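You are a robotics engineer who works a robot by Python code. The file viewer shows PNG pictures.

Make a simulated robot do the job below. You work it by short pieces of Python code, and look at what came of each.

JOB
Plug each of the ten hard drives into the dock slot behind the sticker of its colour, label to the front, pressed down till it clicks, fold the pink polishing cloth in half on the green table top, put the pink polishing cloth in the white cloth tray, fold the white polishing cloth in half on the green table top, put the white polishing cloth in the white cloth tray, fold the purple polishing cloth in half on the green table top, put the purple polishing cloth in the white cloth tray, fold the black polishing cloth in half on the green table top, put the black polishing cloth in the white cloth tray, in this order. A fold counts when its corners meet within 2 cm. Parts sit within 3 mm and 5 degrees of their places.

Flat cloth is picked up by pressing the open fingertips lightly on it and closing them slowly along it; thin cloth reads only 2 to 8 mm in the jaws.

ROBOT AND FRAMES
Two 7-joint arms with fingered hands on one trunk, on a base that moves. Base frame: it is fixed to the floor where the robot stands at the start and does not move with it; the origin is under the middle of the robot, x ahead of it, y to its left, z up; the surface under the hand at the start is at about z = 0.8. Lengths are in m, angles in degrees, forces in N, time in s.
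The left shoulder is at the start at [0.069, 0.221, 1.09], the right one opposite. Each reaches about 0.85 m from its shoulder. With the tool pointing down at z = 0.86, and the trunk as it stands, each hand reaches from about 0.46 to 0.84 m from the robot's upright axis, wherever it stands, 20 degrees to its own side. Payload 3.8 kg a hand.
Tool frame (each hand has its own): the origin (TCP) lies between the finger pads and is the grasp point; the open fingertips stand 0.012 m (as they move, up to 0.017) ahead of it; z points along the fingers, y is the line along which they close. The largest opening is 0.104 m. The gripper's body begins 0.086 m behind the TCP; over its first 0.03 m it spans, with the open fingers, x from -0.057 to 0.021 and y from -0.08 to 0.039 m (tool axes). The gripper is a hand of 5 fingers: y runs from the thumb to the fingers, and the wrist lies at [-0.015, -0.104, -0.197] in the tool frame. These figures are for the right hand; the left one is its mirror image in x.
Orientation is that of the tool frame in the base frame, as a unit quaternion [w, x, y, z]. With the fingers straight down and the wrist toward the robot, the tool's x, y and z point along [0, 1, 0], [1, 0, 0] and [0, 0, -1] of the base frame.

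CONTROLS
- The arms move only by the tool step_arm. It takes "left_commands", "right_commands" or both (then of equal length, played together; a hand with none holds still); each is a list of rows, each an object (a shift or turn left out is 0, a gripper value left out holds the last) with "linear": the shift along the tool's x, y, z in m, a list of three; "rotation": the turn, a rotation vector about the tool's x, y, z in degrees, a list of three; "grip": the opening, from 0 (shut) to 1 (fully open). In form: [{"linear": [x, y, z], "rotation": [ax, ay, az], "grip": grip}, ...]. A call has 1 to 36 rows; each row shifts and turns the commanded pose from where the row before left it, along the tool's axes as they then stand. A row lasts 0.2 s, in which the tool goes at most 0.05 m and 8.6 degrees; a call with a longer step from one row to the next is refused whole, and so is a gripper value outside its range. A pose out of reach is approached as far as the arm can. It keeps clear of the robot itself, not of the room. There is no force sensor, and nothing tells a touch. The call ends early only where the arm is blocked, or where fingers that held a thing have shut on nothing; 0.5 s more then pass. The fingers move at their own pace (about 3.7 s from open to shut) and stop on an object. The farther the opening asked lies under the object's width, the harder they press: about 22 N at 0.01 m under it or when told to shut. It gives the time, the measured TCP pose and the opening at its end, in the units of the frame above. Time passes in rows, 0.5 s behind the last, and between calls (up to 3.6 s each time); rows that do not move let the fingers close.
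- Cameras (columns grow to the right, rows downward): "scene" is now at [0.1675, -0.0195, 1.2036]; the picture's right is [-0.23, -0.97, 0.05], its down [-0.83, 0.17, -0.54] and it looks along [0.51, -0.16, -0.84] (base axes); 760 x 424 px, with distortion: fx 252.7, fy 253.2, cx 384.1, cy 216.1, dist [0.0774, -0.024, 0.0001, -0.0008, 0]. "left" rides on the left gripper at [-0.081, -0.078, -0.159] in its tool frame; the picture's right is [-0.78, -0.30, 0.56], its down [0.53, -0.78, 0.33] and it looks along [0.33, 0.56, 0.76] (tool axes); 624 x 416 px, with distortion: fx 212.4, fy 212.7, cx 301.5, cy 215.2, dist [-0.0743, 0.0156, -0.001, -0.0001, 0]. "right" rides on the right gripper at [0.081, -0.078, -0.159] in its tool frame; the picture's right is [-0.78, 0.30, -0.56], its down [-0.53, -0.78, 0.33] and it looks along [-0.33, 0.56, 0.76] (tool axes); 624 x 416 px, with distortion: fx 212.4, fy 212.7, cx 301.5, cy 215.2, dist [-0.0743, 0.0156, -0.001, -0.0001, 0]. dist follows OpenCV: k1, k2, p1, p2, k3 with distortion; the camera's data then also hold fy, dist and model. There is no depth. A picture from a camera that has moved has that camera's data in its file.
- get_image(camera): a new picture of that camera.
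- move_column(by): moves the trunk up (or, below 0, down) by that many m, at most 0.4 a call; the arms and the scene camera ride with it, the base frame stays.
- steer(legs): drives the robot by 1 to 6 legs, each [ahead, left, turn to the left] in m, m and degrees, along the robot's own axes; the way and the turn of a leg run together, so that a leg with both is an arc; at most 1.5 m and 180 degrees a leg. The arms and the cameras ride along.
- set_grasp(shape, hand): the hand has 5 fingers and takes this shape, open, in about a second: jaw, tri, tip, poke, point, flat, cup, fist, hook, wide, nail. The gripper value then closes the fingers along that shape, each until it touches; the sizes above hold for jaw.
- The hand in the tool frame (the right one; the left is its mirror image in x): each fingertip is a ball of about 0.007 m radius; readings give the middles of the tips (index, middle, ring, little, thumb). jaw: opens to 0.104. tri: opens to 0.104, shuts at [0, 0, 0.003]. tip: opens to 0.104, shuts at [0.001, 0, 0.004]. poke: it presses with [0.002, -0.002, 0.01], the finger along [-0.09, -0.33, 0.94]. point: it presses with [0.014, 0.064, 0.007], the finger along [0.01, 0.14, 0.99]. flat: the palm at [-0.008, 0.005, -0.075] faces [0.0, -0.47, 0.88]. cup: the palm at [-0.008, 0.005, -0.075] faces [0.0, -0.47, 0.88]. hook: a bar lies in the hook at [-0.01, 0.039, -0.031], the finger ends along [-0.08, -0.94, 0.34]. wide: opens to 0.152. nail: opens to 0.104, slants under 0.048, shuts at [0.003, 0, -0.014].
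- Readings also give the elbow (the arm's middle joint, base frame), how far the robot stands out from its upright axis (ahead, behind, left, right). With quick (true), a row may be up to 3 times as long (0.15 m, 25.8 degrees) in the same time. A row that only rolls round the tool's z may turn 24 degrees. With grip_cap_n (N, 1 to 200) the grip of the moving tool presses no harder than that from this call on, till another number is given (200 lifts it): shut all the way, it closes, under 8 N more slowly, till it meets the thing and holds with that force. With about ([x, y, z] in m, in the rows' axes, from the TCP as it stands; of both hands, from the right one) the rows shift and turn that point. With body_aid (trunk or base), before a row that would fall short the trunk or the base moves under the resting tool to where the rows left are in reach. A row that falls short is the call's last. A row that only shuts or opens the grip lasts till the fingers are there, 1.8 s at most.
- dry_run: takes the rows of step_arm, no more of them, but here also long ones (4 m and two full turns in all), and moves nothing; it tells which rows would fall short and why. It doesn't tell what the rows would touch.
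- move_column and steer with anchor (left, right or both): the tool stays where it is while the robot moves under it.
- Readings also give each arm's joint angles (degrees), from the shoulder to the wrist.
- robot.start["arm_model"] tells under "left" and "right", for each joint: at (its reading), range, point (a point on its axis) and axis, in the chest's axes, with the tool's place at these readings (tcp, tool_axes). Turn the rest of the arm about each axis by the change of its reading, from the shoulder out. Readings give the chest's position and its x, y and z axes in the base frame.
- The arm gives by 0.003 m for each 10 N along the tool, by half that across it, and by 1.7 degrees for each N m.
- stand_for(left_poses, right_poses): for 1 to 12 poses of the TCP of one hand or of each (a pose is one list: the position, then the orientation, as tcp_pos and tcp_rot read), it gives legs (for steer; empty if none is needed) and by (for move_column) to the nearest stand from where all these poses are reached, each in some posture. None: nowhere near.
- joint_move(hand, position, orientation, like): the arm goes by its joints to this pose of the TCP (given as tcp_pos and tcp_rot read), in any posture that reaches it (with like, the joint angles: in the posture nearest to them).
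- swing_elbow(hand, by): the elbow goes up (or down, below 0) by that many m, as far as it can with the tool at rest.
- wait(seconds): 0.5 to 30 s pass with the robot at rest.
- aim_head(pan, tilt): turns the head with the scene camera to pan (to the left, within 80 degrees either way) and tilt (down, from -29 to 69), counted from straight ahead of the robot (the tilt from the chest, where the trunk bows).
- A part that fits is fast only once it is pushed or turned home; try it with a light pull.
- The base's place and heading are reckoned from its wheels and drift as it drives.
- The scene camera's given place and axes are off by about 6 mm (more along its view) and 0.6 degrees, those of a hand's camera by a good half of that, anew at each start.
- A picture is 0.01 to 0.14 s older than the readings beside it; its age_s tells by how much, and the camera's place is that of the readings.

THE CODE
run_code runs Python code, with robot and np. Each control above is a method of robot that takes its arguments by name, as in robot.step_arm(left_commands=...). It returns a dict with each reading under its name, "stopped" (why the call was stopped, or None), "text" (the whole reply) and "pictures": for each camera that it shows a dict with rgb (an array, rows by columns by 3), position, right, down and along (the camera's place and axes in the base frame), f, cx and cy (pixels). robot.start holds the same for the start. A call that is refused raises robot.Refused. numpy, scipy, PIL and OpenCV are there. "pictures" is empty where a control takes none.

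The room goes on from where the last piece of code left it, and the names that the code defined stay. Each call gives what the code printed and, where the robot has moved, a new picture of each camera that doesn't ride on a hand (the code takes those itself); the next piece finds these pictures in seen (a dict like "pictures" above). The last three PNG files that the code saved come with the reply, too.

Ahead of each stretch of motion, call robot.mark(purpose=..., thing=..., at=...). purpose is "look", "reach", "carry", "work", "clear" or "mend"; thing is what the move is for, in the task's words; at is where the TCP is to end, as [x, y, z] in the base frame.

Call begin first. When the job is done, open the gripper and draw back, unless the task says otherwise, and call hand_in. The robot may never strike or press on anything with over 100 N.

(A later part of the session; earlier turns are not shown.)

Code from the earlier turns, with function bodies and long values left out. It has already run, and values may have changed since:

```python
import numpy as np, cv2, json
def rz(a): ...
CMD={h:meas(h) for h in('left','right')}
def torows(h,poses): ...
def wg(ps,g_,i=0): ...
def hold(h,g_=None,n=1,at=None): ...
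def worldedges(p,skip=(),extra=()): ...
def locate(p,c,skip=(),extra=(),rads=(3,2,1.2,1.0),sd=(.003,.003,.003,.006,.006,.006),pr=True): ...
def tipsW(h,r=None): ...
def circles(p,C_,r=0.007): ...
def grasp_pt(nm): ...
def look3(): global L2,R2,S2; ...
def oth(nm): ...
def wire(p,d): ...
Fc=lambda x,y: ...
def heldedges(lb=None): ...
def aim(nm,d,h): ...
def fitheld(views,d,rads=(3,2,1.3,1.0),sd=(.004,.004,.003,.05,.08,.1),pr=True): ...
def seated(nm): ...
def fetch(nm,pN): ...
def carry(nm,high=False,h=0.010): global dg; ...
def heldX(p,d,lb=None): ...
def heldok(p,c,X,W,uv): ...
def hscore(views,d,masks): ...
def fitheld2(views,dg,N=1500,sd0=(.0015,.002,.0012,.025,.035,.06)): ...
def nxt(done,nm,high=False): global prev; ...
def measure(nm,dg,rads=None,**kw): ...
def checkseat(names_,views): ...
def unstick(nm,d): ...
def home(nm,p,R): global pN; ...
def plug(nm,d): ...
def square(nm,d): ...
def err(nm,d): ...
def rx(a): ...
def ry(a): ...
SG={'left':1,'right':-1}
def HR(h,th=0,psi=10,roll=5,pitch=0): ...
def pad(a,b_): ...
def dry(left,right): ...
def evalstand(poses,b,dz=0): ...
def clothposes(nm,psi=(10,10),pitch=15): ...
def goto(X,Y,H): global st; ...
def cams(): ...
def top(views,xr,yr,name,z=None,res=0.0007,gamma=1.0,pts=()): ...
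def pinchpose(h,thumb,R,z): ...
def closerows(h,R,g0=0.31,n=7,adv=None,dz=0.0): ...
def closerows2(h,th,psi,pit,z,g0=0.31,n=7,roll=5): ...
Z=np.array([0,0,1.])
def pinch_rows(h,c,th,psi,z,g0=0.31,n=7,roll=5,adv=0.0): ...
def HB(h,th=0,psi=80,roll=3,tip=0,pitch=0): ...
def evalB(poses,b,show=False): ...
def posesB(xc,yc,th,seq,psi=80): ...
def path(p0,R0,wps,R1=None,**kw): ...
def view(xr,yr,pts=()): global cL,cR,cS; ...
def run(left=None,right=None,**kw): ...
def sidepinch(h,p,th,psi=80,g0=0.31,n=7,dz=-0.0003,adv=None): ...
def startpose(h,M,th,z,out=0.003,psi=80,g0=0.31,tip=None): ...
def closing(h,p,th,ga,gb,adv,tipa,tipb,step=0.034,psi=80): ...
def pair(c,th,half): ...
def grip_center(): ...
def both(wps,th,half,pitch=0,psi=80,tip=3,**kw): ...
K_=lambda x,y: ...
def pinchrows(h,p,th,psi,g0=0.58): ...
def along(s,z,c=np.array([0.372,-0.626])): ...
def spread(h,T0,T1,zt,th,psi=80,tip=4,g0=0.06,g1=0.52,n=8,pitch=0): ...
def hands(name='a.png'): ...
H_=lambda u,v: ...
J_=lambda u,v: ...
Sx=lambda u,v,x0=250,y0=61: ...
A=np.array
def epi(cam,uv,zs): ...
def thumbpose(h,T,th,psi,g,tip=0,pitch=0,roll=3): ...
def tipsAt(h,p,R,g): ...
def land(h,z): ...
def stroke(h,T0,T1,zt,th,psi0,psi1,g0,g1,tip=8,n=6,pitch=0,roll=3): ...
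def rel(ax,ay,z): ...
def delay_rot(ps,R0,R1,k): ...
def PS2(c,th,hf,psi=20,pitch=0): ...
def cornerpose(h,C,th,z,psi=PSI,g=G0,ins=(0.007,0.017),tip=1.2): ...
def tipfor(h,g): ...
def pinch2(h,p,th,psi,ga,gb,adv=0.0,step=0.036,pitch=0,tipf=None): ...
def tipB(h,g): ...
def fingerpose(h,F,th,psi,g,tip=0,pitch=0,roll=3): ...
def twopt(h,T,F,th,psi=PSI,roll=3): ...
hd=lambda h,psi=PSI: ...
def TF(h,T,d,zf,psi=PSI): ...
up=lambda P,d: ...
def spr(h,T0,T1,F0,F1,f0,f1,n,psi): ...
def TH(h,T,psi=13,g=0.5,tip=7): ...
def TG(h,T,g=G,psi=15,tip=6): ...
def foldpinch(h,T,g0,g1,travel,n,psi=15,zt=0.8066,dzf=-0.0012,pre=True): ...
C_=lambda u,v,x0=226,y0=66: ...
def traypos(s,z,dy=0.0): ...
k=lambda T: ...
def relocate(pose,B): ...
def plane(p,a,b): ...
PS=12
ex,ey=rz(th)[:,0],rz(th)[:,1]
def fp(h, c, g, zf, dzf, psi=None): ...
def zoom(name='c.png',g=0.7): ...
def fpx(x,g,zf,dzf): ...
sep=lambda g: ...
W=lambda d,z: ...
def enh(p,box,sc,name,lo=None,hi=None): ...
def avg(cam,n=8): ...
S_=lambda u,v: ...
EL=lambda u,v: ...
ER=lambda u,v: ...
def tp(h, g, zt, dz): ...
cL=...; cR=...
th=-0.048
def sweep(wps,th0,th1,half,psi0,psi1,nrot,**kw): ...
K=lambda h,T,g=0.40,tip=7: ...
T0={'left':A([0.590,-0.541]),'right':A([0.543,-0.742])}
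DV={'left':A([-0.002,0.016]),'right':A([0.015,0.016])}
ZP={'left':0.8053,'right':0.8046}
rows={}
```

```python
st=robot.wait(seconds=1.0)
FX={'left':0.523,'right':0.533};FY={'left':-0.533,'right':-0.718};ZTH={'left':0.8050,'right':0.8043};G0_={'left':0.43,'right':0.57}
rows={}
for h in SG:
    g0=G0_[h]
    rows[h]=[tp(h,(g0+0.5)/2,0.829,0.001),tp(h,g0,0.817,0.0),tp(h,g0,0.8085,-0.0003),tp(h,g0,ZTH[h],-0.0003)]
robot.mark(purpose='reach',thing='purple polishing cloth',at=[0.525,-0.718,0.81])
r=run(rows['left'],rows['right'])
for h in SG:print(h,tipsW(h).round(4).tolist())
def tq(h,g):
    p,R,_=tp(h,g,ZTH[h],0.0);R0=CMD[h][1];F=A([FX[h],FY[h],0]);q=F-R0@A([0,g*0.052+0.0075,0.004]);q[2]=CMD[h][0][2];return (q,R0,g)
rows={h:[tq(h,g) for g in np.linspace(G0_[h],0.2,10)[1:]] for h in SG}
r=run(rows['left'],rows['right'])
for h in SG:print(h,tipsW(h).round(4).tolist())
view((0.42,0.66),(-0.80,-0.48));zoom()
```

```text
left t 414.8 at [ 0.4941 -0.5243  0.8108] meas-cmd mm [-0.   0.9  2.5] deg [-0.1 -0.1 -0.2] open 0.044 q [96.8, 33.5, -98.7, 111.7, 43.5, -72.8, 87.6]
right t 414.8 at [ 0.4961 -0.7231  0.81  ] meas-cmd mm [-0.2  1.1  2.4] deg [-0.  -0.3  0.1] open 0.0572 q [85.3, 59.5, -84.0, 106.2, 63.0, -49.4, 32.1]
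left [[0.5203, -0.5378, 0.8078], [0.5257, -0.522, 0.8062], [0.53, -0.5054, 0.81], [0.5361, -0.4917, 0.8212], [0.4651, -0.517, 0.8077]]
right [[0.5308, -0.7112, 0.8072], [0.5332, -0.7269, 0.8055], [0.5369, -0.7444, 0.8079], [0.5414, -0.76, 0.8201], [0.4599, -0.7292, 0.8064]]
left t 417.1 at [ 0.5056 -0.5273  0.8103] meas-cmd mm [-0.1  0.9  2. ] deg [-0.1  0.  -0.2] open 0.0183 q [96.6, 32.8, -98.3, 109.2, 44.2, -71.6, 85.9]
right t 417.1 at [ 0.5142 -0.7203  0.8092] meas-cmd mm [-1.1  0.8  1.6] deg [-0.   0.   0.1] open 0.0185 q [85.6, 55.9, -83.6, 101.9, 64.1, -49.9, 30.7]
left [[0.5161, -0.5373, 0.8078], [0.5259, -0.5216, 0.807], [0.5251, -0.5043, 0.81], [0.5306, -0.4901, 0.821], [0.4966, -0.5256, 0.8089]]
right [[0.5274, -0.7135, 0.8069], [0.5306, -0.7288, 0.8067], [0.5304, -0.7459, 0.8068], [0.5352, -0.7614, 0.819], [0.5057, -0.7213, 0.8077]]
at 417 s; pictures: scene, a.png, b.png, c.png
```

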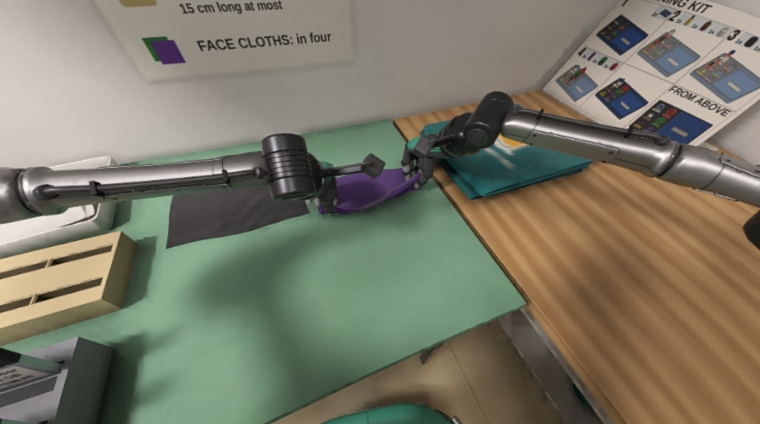

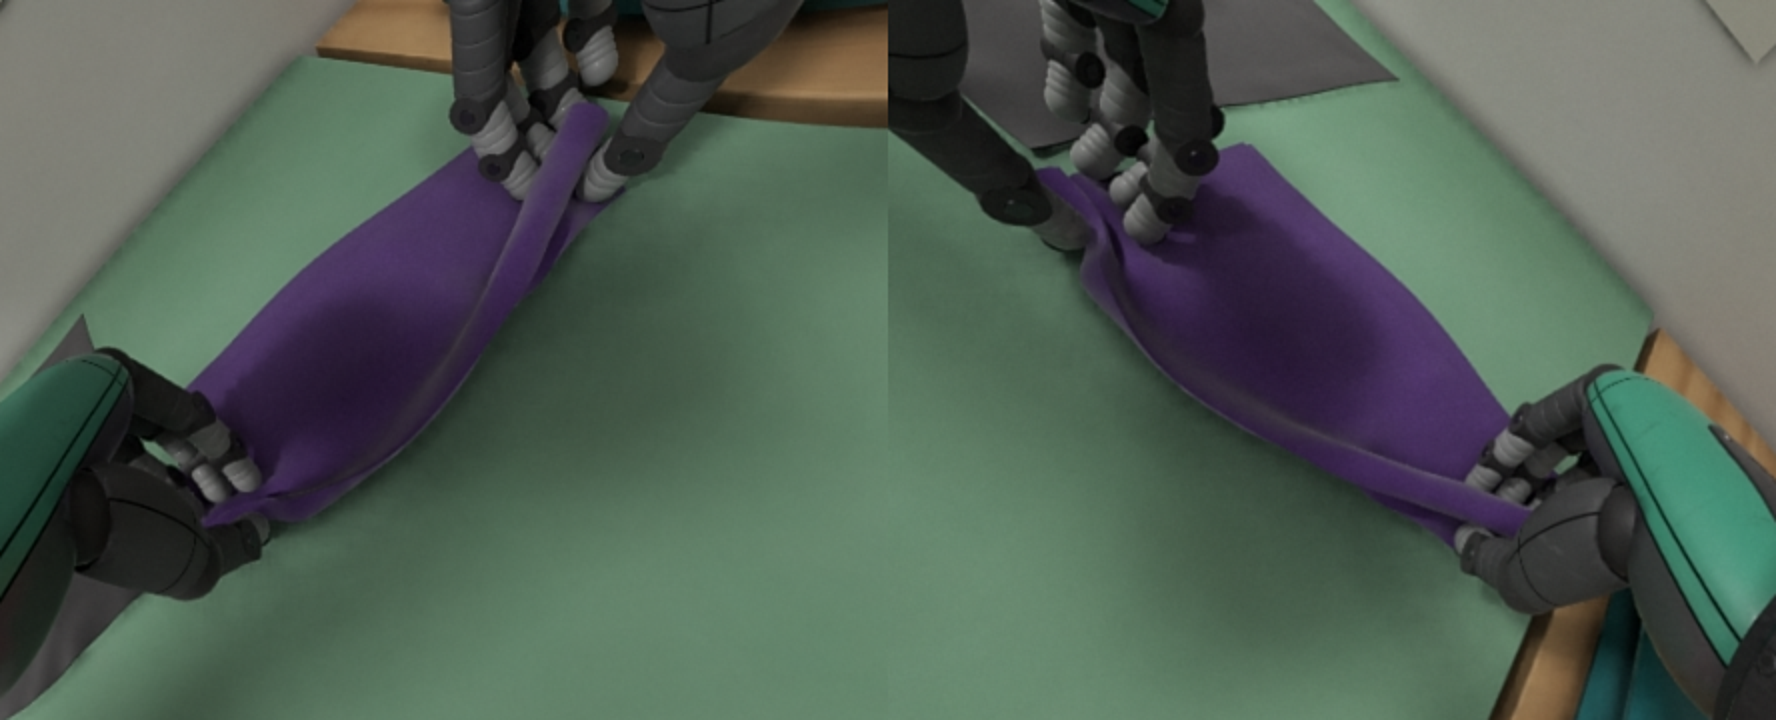

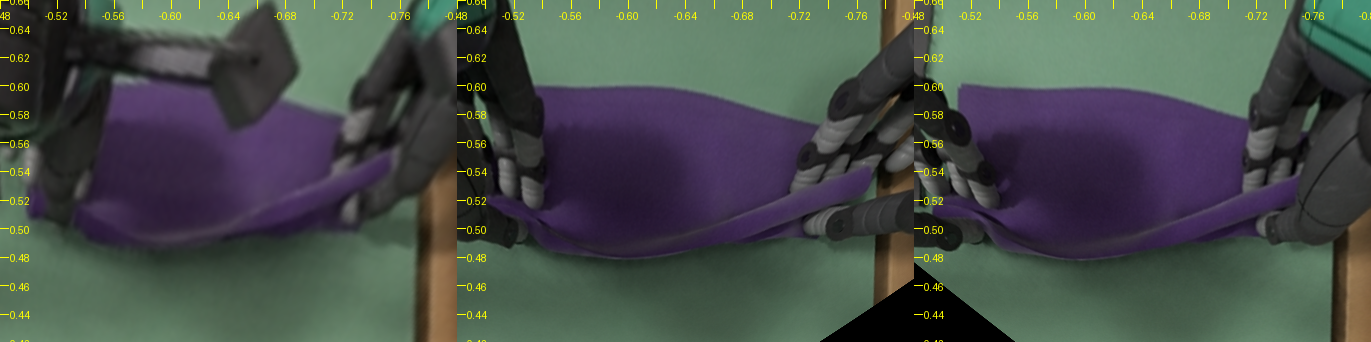

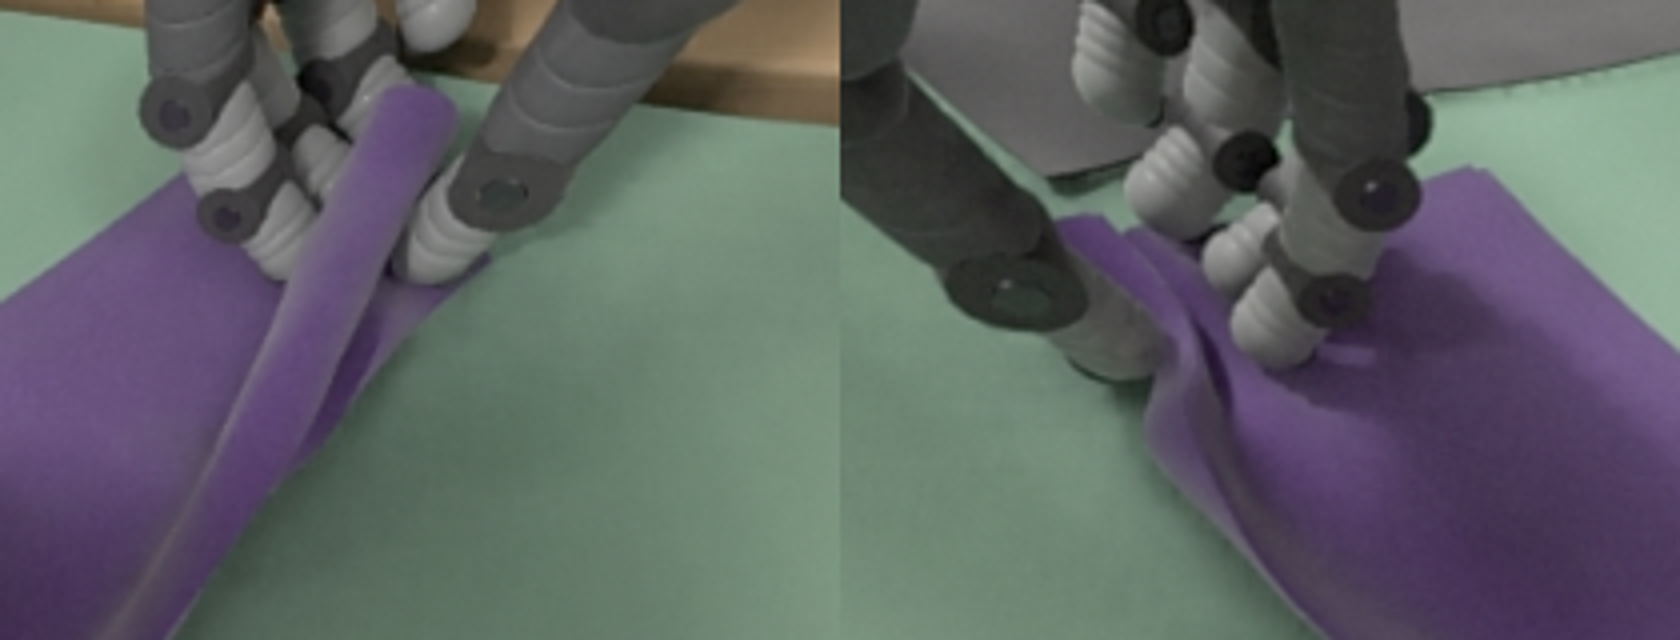

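```python
rows={}
p,R=CMD['left'];yv=HB('left',th,PS,0)[:,1]
rows['left']=[(p+Z*0.002+yv*0.004*f,R,0.2*(1-f)) for f in (0.25,0.5,0.75,1)];rows['left']+=[rows['left'][-1]]*2
p,R=CMD['right'];yv=HB('right',th,PS,0)[:,1]
rows['right']=[(p+Z*0.005+yv*0.004*f,R,0.2*(1-f)) for f in (0.25,0.5,0.75,1)];rows['right']+=[rows['right'][-1]]*2
robot.mark(purpose='mend',thing='purple polishing cloth',at=[0.468,-0.716,0.818])
r=run(rows['left'],rows['right'])
if st['right_opening']>0.002:
    p,R=CMD['right']
    rows=path(p,R,[p+A([-0.012,0,0.016]),p+A([-0.036,0.001,0.016]),A([0.468,-0.7165,0.817])],v=0.07)
    r=run(right=rows)
view((0.42,0.66),(-0.80,-0.48));zoom()
```

```text
left t 419.4 at [ 0.5098 -0.5278  0.8124] meas-cmd mm [0.2 1.4 2.1] deg [-0.1  0.  -0.2] open 0.0 q [98.0, 32.6, -99.0, 108.6, 45.3, -71.0, 85.9]
right t 419.4 at [ 0.5181 -0.7192  0.8138] meas-cmd mm [-1.2  1.2  1.2] deg [-0.   0.   0.1] open 0.0069 q [86.2, 55.5, -83.2, 101.5, 64.7, -50.6, 30.4]
STOPPED stopped in row 6 (left hand): the held thing left the tool; the commanded pose is now the measured one
right t 420.9 at [ 0.4668 -0.7152  0.8187] meas-cmd mm [-1.2  1.3  1.7] deg [-0.1 -0.   0.1] open 0.0065 q [84.4, 63.9, -82.5, 114.1, 61.2, -51.7, 35.6]
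at 421 s; pictures: scene, a.png, b.png, c.png
```

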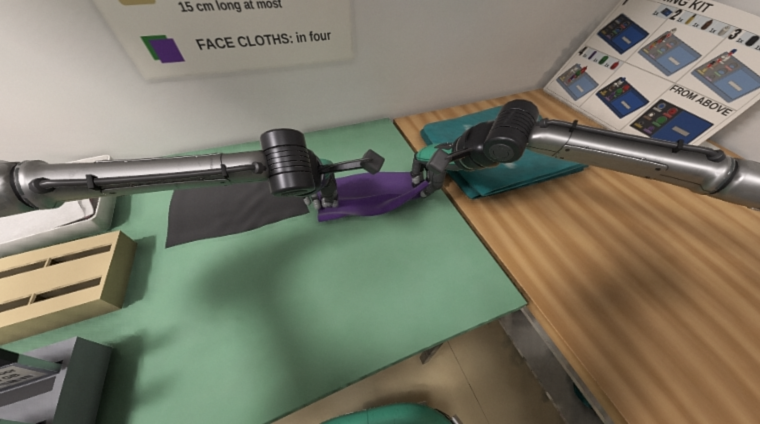

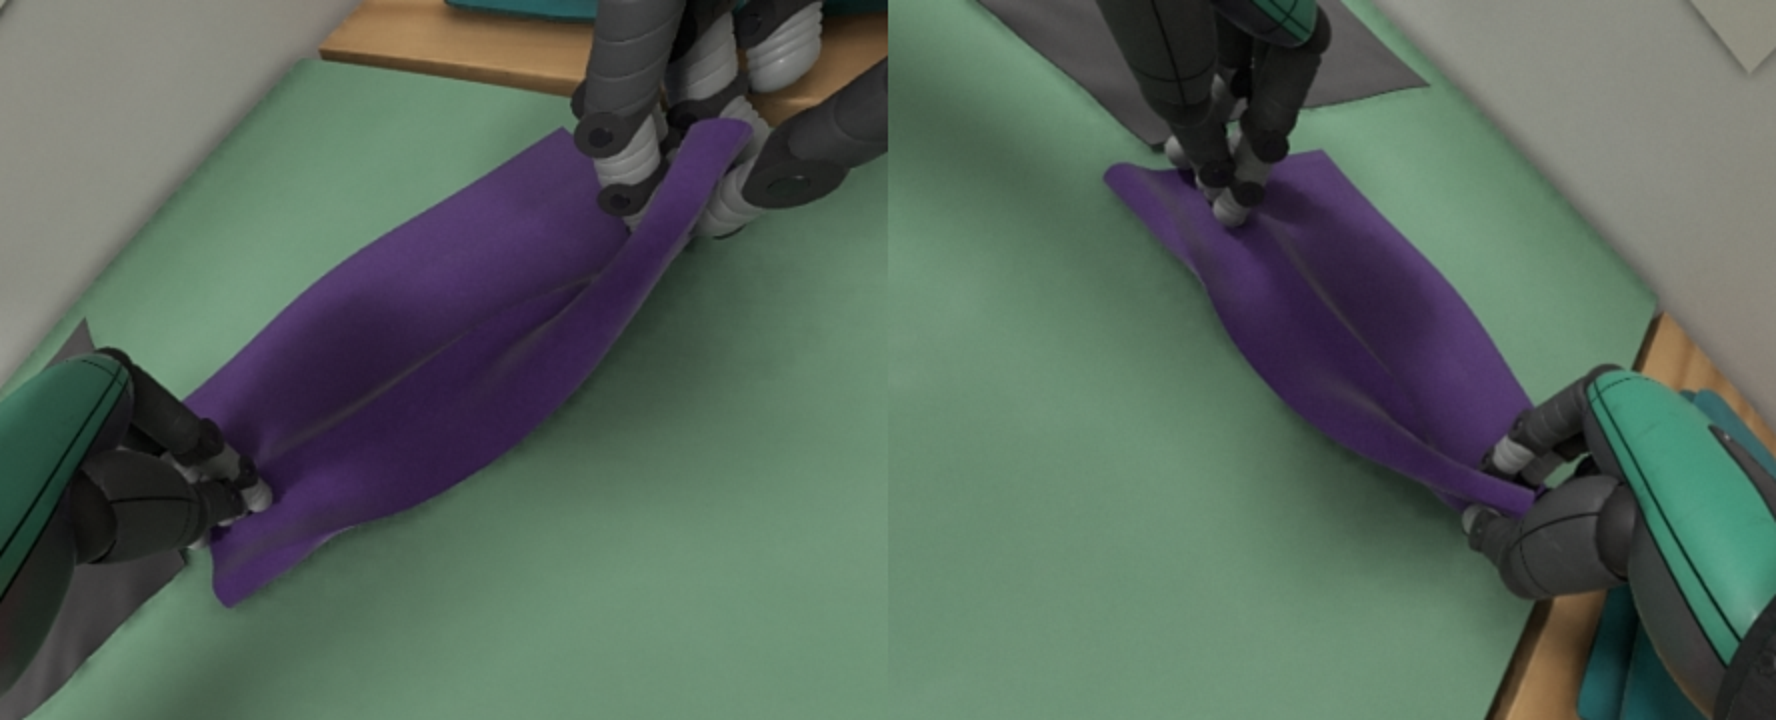

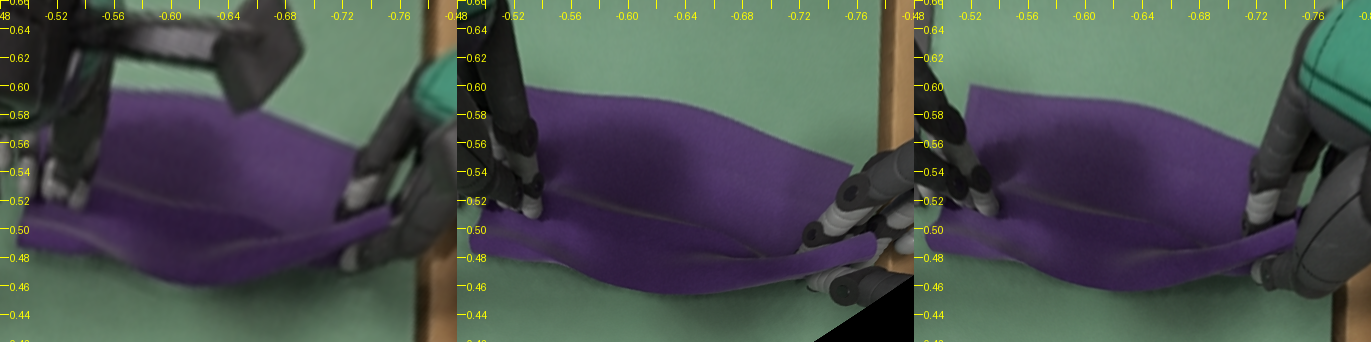

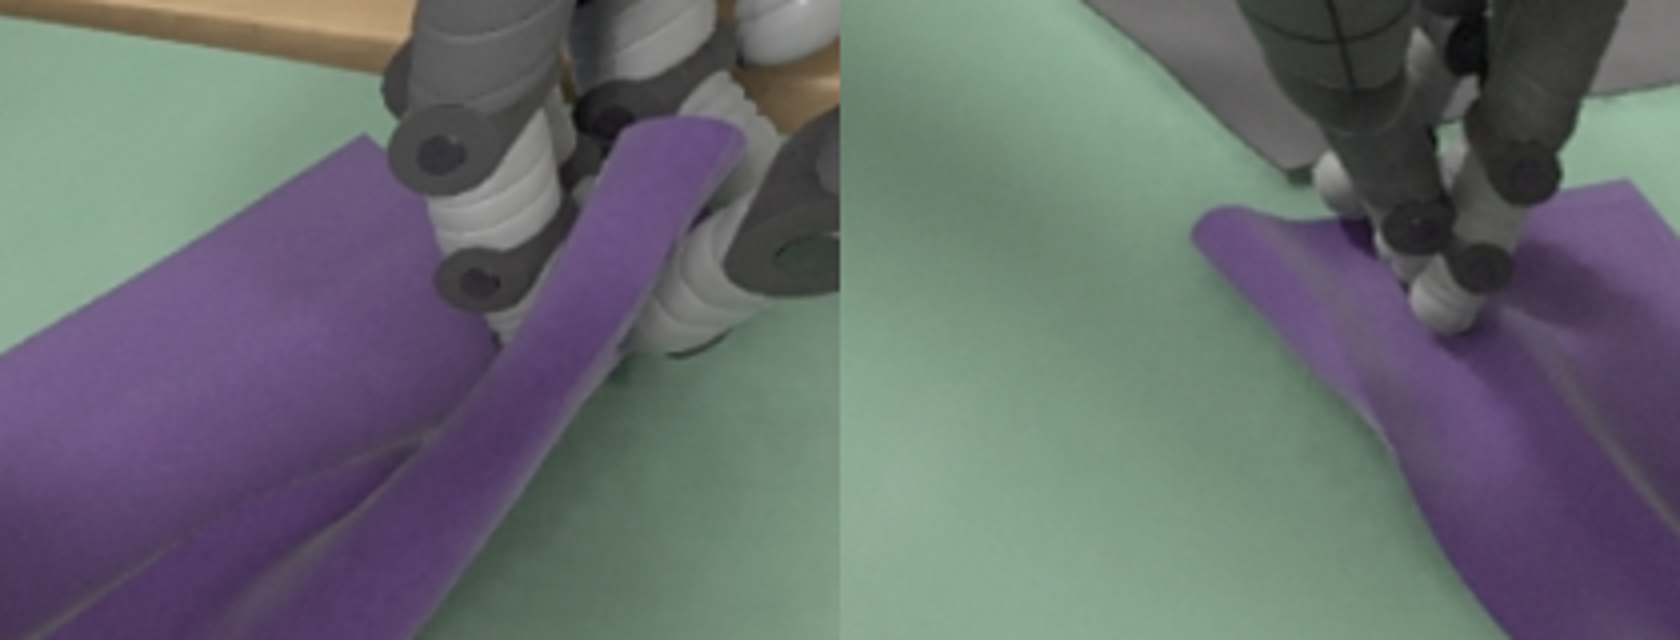

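```python
p,R=CMD['right']
Rr=[(p+A([s,0,z]),R,g) for s,z,g in [(-0.003,-0.002,0.06),(-0.007,-0.002,0.12),(-0.012,0.0,0.18),(-0.018,0.004,0.24),(-0.022,0.014,0.29),(-0.016,0.030,0.34),(0.004,0.040,0.40)]]
p,R=CMD['left']
L=[(p+A([s,0,z]),R,g) for s,z,g in [(0,0.008,0.0),(0,0.020,0.06),(0.002,0.030,0.12),(0.006,0.036,0.18),(0.012,0.038,0.24),(0.018,0.038,0.30),(0.024,0.038,0.36)]]
robot.mark(purpose='mend',thing='purple polishing cloth',at=[float(v) for v in Rr[-1][0]])
r=run(L,Rr)
view((0.40,0.66),(-0.80,-0.48));hands()
top([cL,cR],(0.40,0.64),(-0.80,-0.48),'b.png',res=0.00035,gamma=0.6)
```

```text
left t 423.3 at [ 0.5336 -0.5275  0.8505] meas-cmd mm [-0.2  0.3  0.1] deg [0. 0. 0.] open 0.0335 q [100.5, 32.9, -95.2, 105.5, 50.7, -71.8, 79.8]
right t 423.3 at [ 0.4707 -0.7152  0.8578] meas-cmd mm [-1.3  1.3  0.8] deg [0.  0.1 0.1] open 0.0403 q [87.3, 63.8, -79.0, 114.4, 66.2, -56.6, 33.5]
at 423 s; pictures: scene, c.png, a.png, b.png
```

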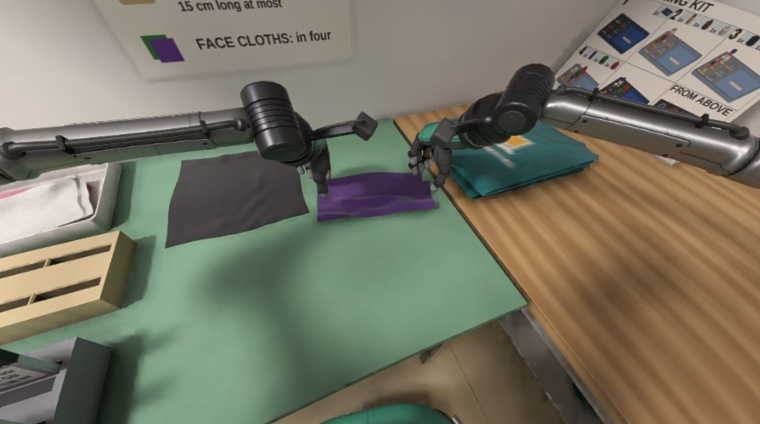

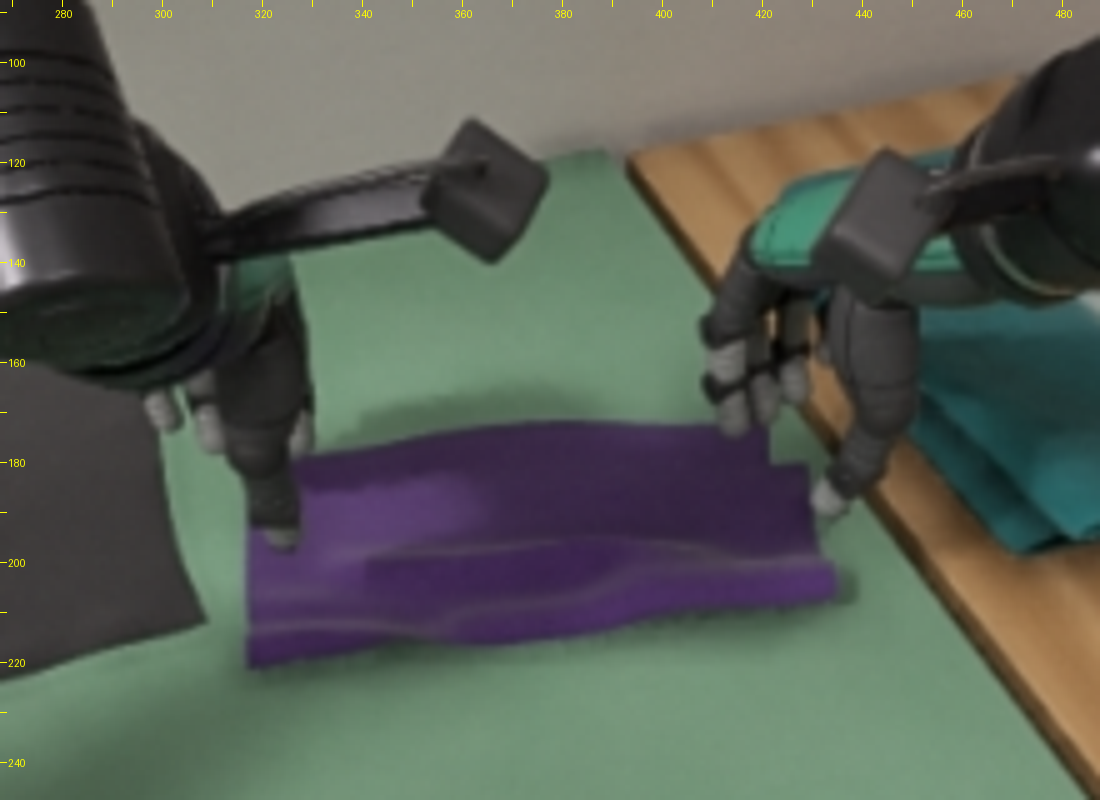

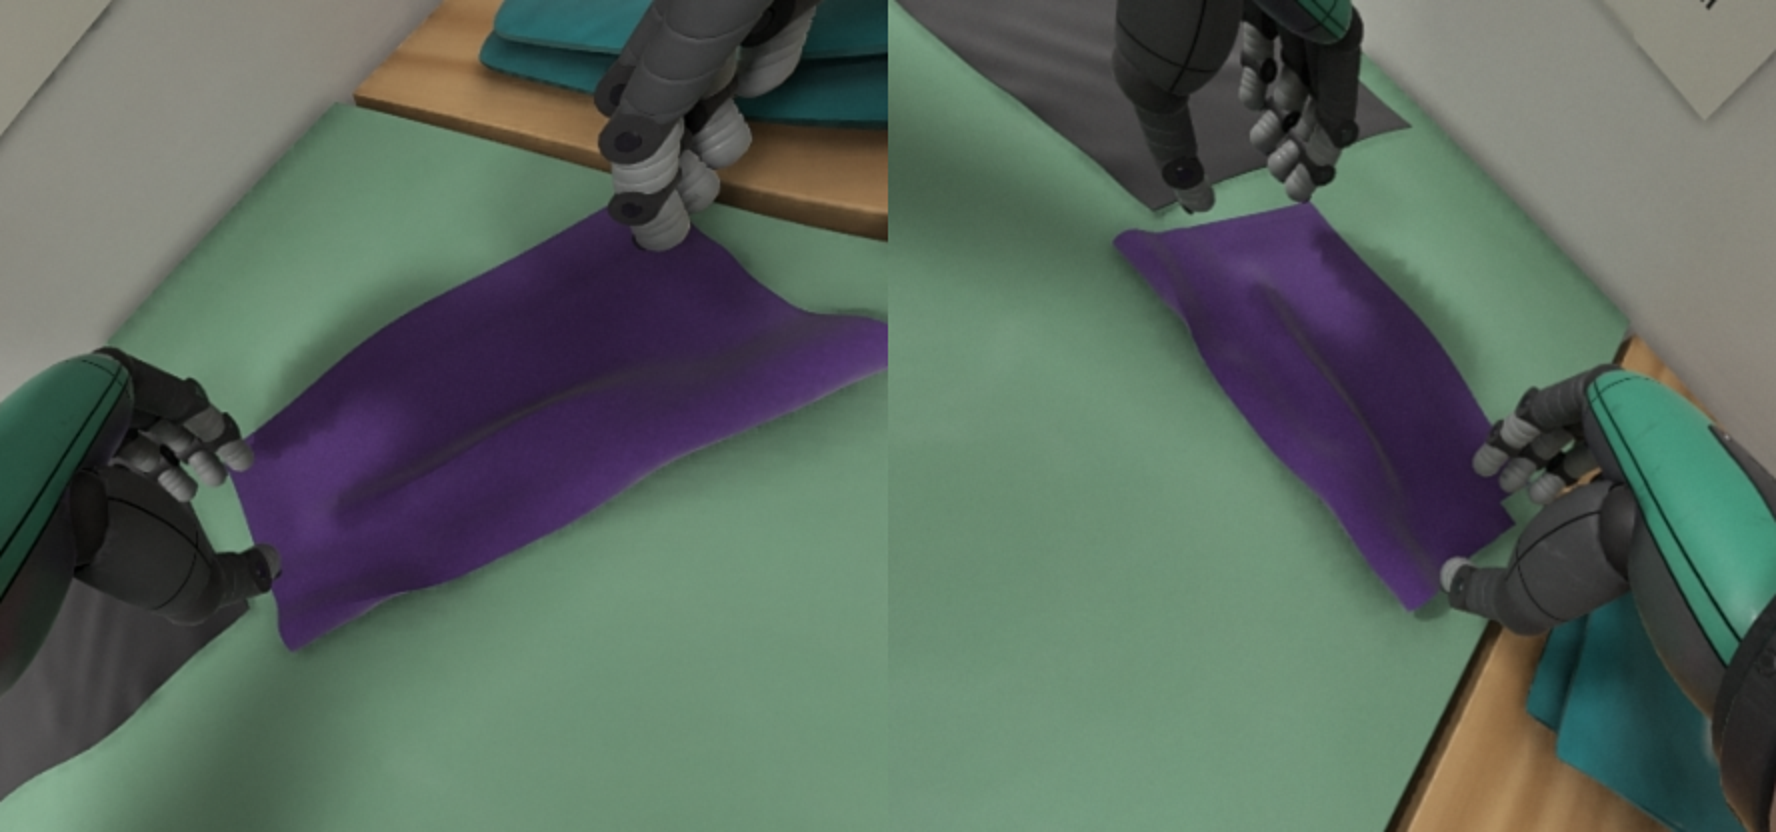

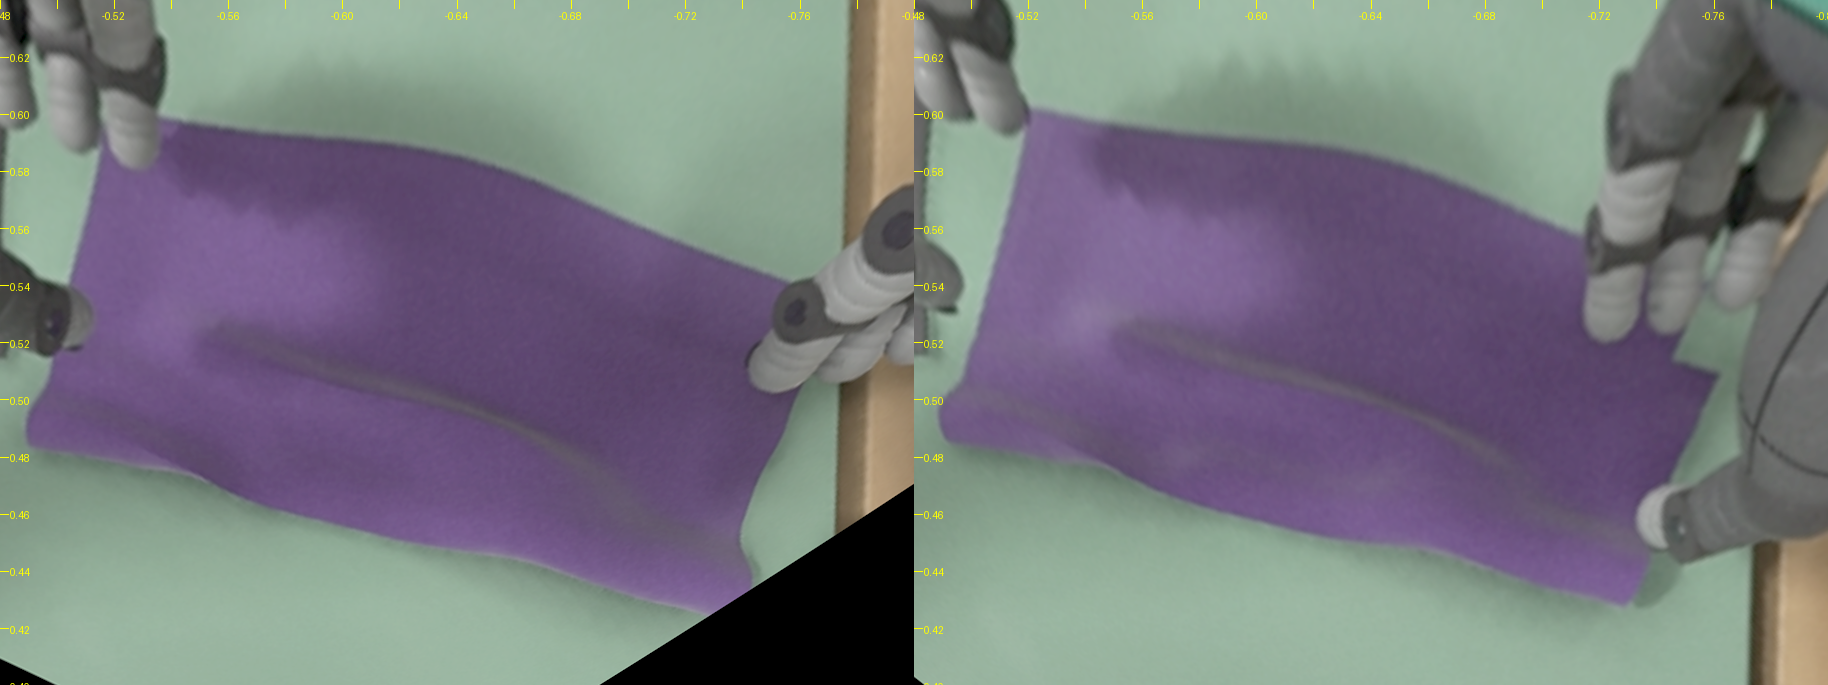

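```python
Lm,Rm=avg('left',5),avg('right',5)
def topenh(ps,cs,xr,yr,name,res=0.00035,lo=None):
    ims=[]
    for p,c in zip(ps,cs):
        q=dict(c);q['rgb']=np.clip(p['rgb'],0,255).astype(np.uint8)
        a=p['rgb'];m=(a[...,2]>a[...,1]*1.15);g=a.mean(2);l,hh=np.percentile(g[m],[0.5,99.7])
        q['rgb']=np.repeat((np.clip((g-l)/(hh-l+6),0,1)*255).astype(np.uint8)[...,None],3,2);ims.append(q)
    top(ims,xr,yr,name,res=res)
topenh([Lm,Rm],[cL,cR],(0.40,0.64),(-0.80,-0.48),'b.png')
```

```text
at 423 s; pictures: b.png
```

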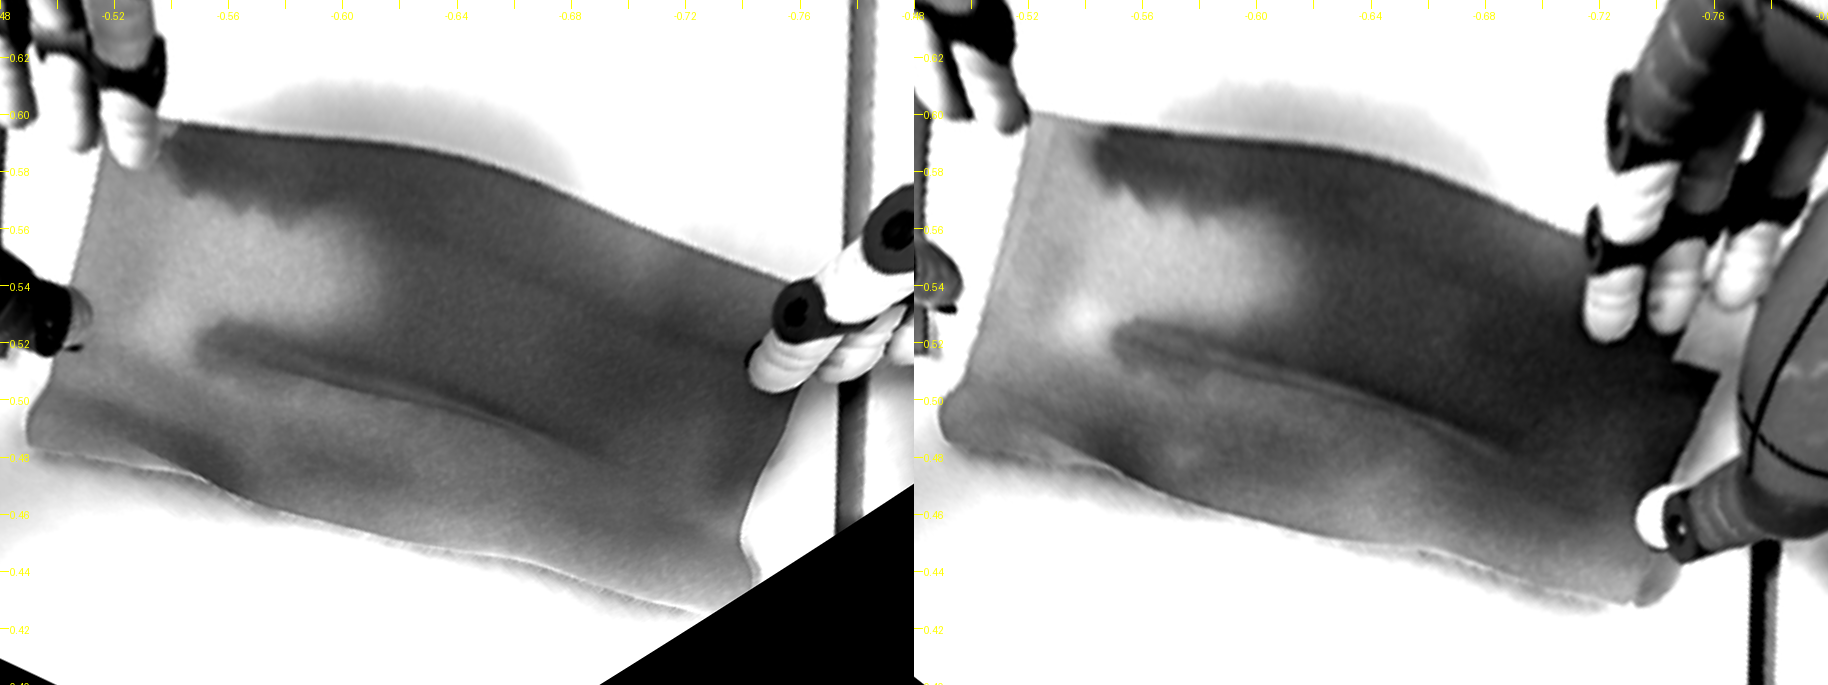

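```python
T0={'left':A([0.577,-0.546]),'right':A([0.501,-0.732])};DV={'left':A([0.004,0.013]),'right':A([0.033,0.006])};ZP={'left':0.8056,'right':0.8046}
rows={}
for h in SG:
    P=K(h,list(T0[h])+[0.826])
    rows[h]=wg(path(*CMD[h],[P[0]+Z*0.012-ex*0.008,P[0]],P[1],n=4),0.40)+[K(h,list(T0[h])+[z]) for z in (0.812,ZP[h])]+[K(h,list(T0[h]+DV[h]*f)+[ZP[h]]) for f in np.linspace(1/6,1,6)]
robot.mark(purpose='mend',thing='purple polishing cloth',at=[float(v) for v in rows['right'][-1][0]])
r=run(rows['left'],rows['right'])
for h in SG:print(h,tipsW(h).round(4).tolist())
view((0.40,0.66),(-0.80,-0.48));hands()
Lm,Rm=avg('left',5),avg('right',5);topenh([Lm,Rm],[cL,cR],(0.40,0.64),(-0.80,-0.48),'b.png')
```

```text
left t 426.2 at [ 0.6079 -0.5404  0.8139] meas-cmd mm [-0.4 -0.4  1.8] deg [ 0.1  0.3 -0.1] open 0.0414 q [96.8, 27.7, -98.1, 90.3, 42.7, -60.6, 77.8]
right t 426.2 at [ 0.5601 -0.7203  0.8127] meas-cmd mm [-1.8  1.3  1.6] deg [-0.2  0.2  0.2] open 0.0418 q [83.8, 51.5, -81.3, 94.9, 61.2, -44.1, 29.0]
left [[0.6335, -0.5532, 0.8125], [0.6381, -0.5379, 0.812], [0.6423, -0.5204, 0.8159], [0.6466, -0.5063, 0.8267], [0.5804, -0.5332, 0.8073]]
right [[0.5878, -0.7094, 0.8125], [0.59, -0.7263, 0.8115], [0.5927, -0.7428, 0.8137], [0.5954, -0.7585, 0.8258], [0.5343, -0.7241, 0.808]]
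at 426 s; pictures: scene, c.png, a.png, b.png
```

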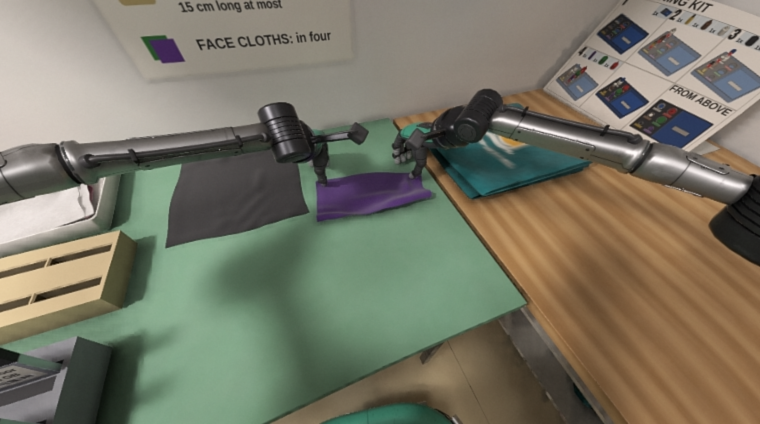

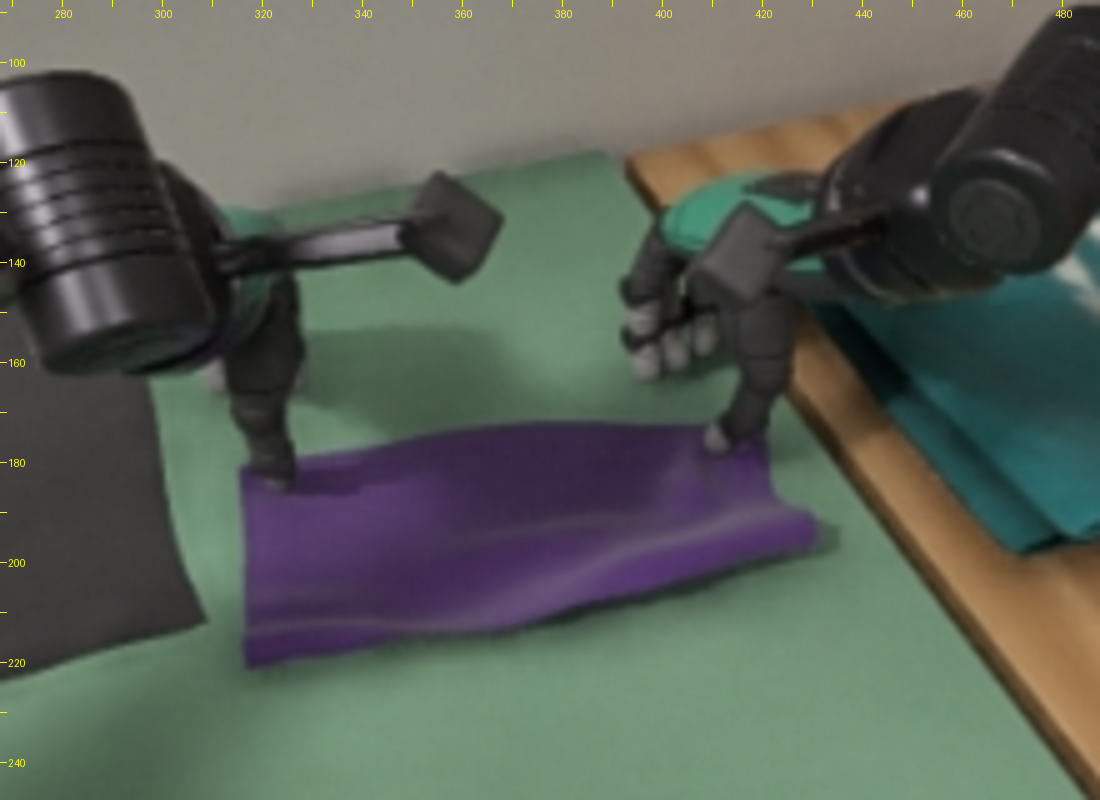

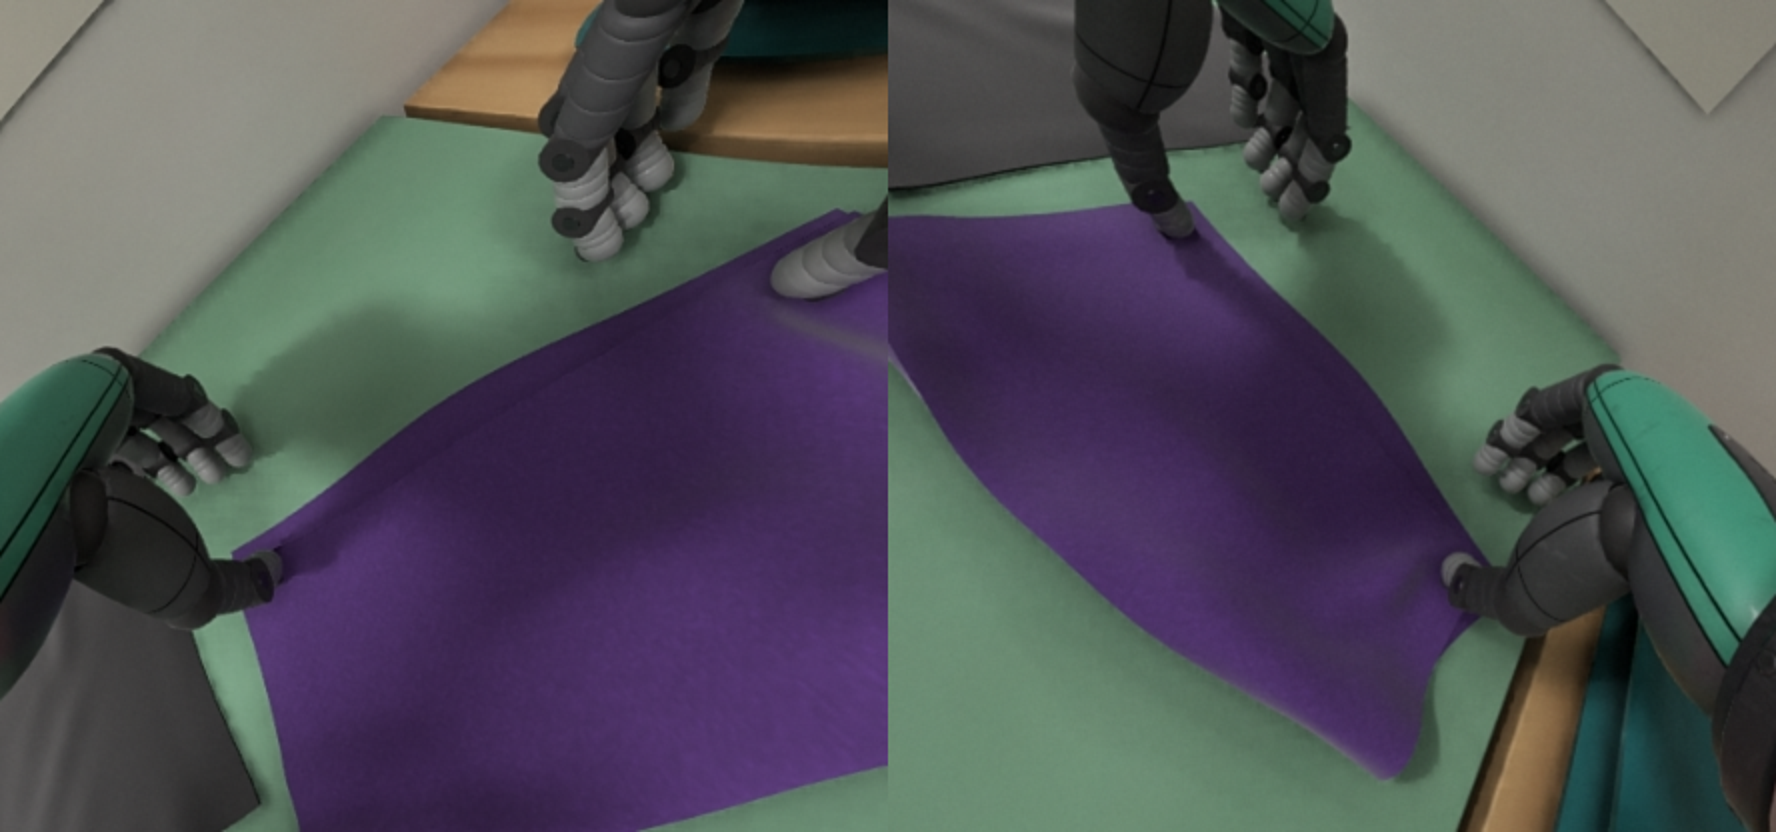

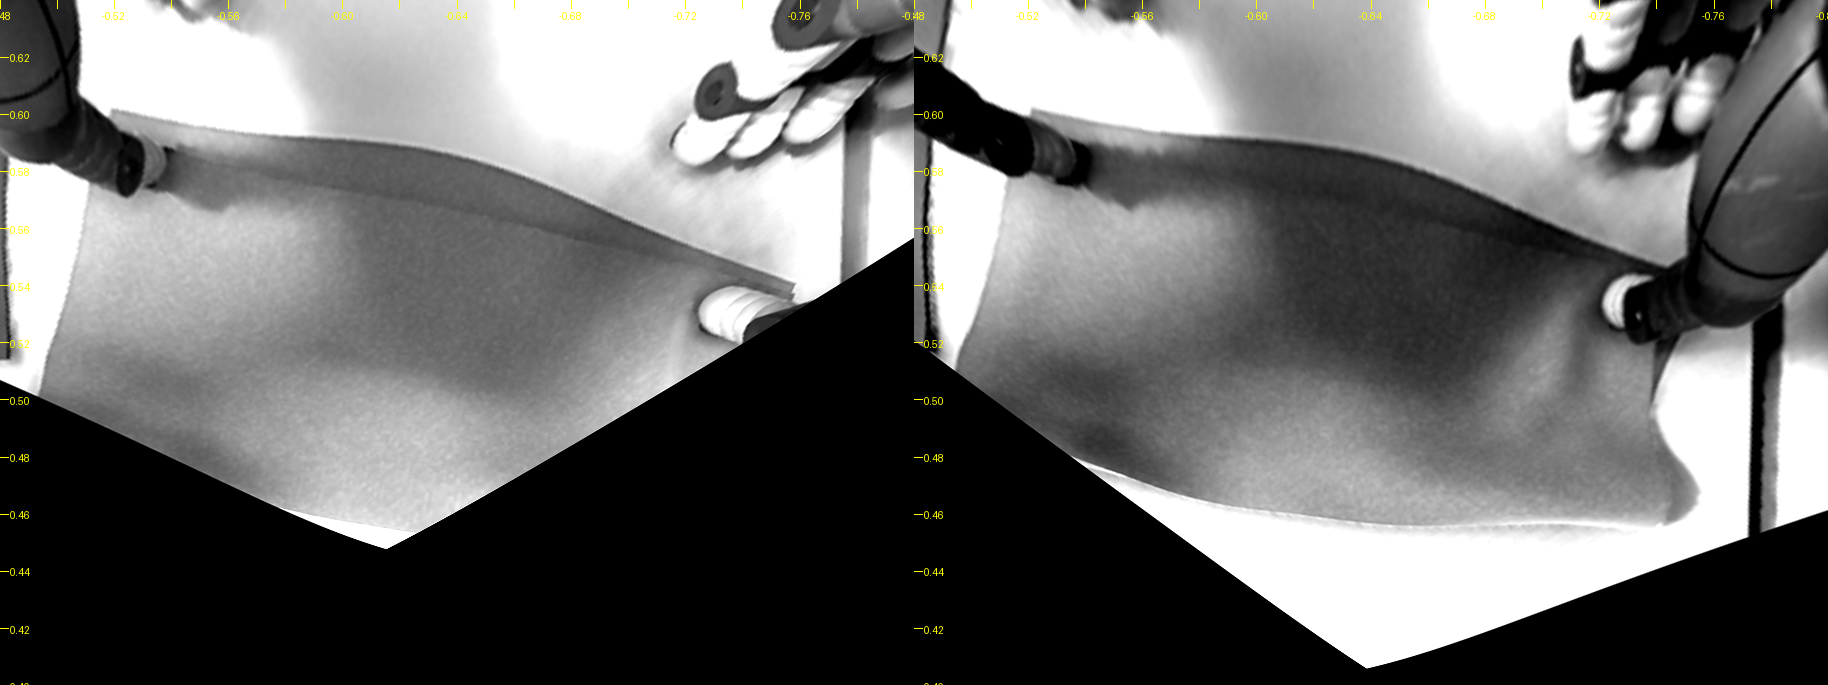

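```python
thold=th;th=-0.25;ex,ey=rz(th)[:,0],rz(th)[:,1]
EP={'left':A([0.596,-0.543,0]),'right':A([0.547,-0.733,0])}
def ep(h,g,zf,dzf,inside=0.050):
    Tt=EP[h]-ex*inside+ey*SG[h]*0.0015
    return fp(h,Tt+hd(h,PS)*sep(g)/2,g,zf,dzf)
DZ={'left':-0.006,'right':-0.0058}
rows={}
for h in SG:
    p,R=CMD[h];P=ep(h,0.45,0.820,DZ[h])
    rows[h]=[(p+Z*0.008,R,0.40)]+wg(path(p+Z*0.008,R,[p+Z*0.018-ex*0.012,P[0]],P[1],n=4),0.45)
    print(tipsAt(h,*ep(h,0.45,0.8036,DZ[h])).round(4))
robot.mark(purpose='reach',thing='purple polishing cloth',at=[float(v) for v in rows['right'][-1][0]])
if dry(rows['left'],rows['right']):
    r=run(rows['left'],rows['right'])
    view((0.40,0.66),(-0.80,-0.48));hands()
    Lm,Rm=avg('left',5),avg('right',5);topenh([Lm,Rm],[cL,cR],(0.40,0.64),(-0.80,-0.48),'b.png')
```

```text
[[ 0.6005 -0.5621  0.804 ]
 [ 0.608  -0.5469  0.8032]
 [ 0.6157 -0.5316  0.8053]
 [ 0.6252 -0.5188  0.8173]
 [ 0.5475 -0.5291  0.809 ]]
[[ 0.5601 -0.7184  0.804 ]
 [ 0.5593 -0.7353  0.8032]
 [ 0.5588 -0.7525  0.8053]
 [ 0.561  -0.7682  0.8173]
 [ 0.4978 -0.7219  0.8093]]
every row is in reach
left t 427.8 at [ 0.5764 -0.5429  0.8263] meas-cmd mm [0.6 0.1 0. ] deg [ 0.3 -0.2  0.2] open 0.046 q [100.4, 28.1, -97.0, 89.2, 62.3, -59.9, 58.2]
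right t 427.8 at [ 0.5276 -0.722   0.8273] meas-cmd mm [-1.7  1.3  0.9] deg [-0.2 -0.1  0.1] open 0.0456 q [88.7, 51.1, -82.1, 98.8, 62.0, -61.2, 42.5]
at 428 s; pictures: scene, c.png, a.png, b.png
```

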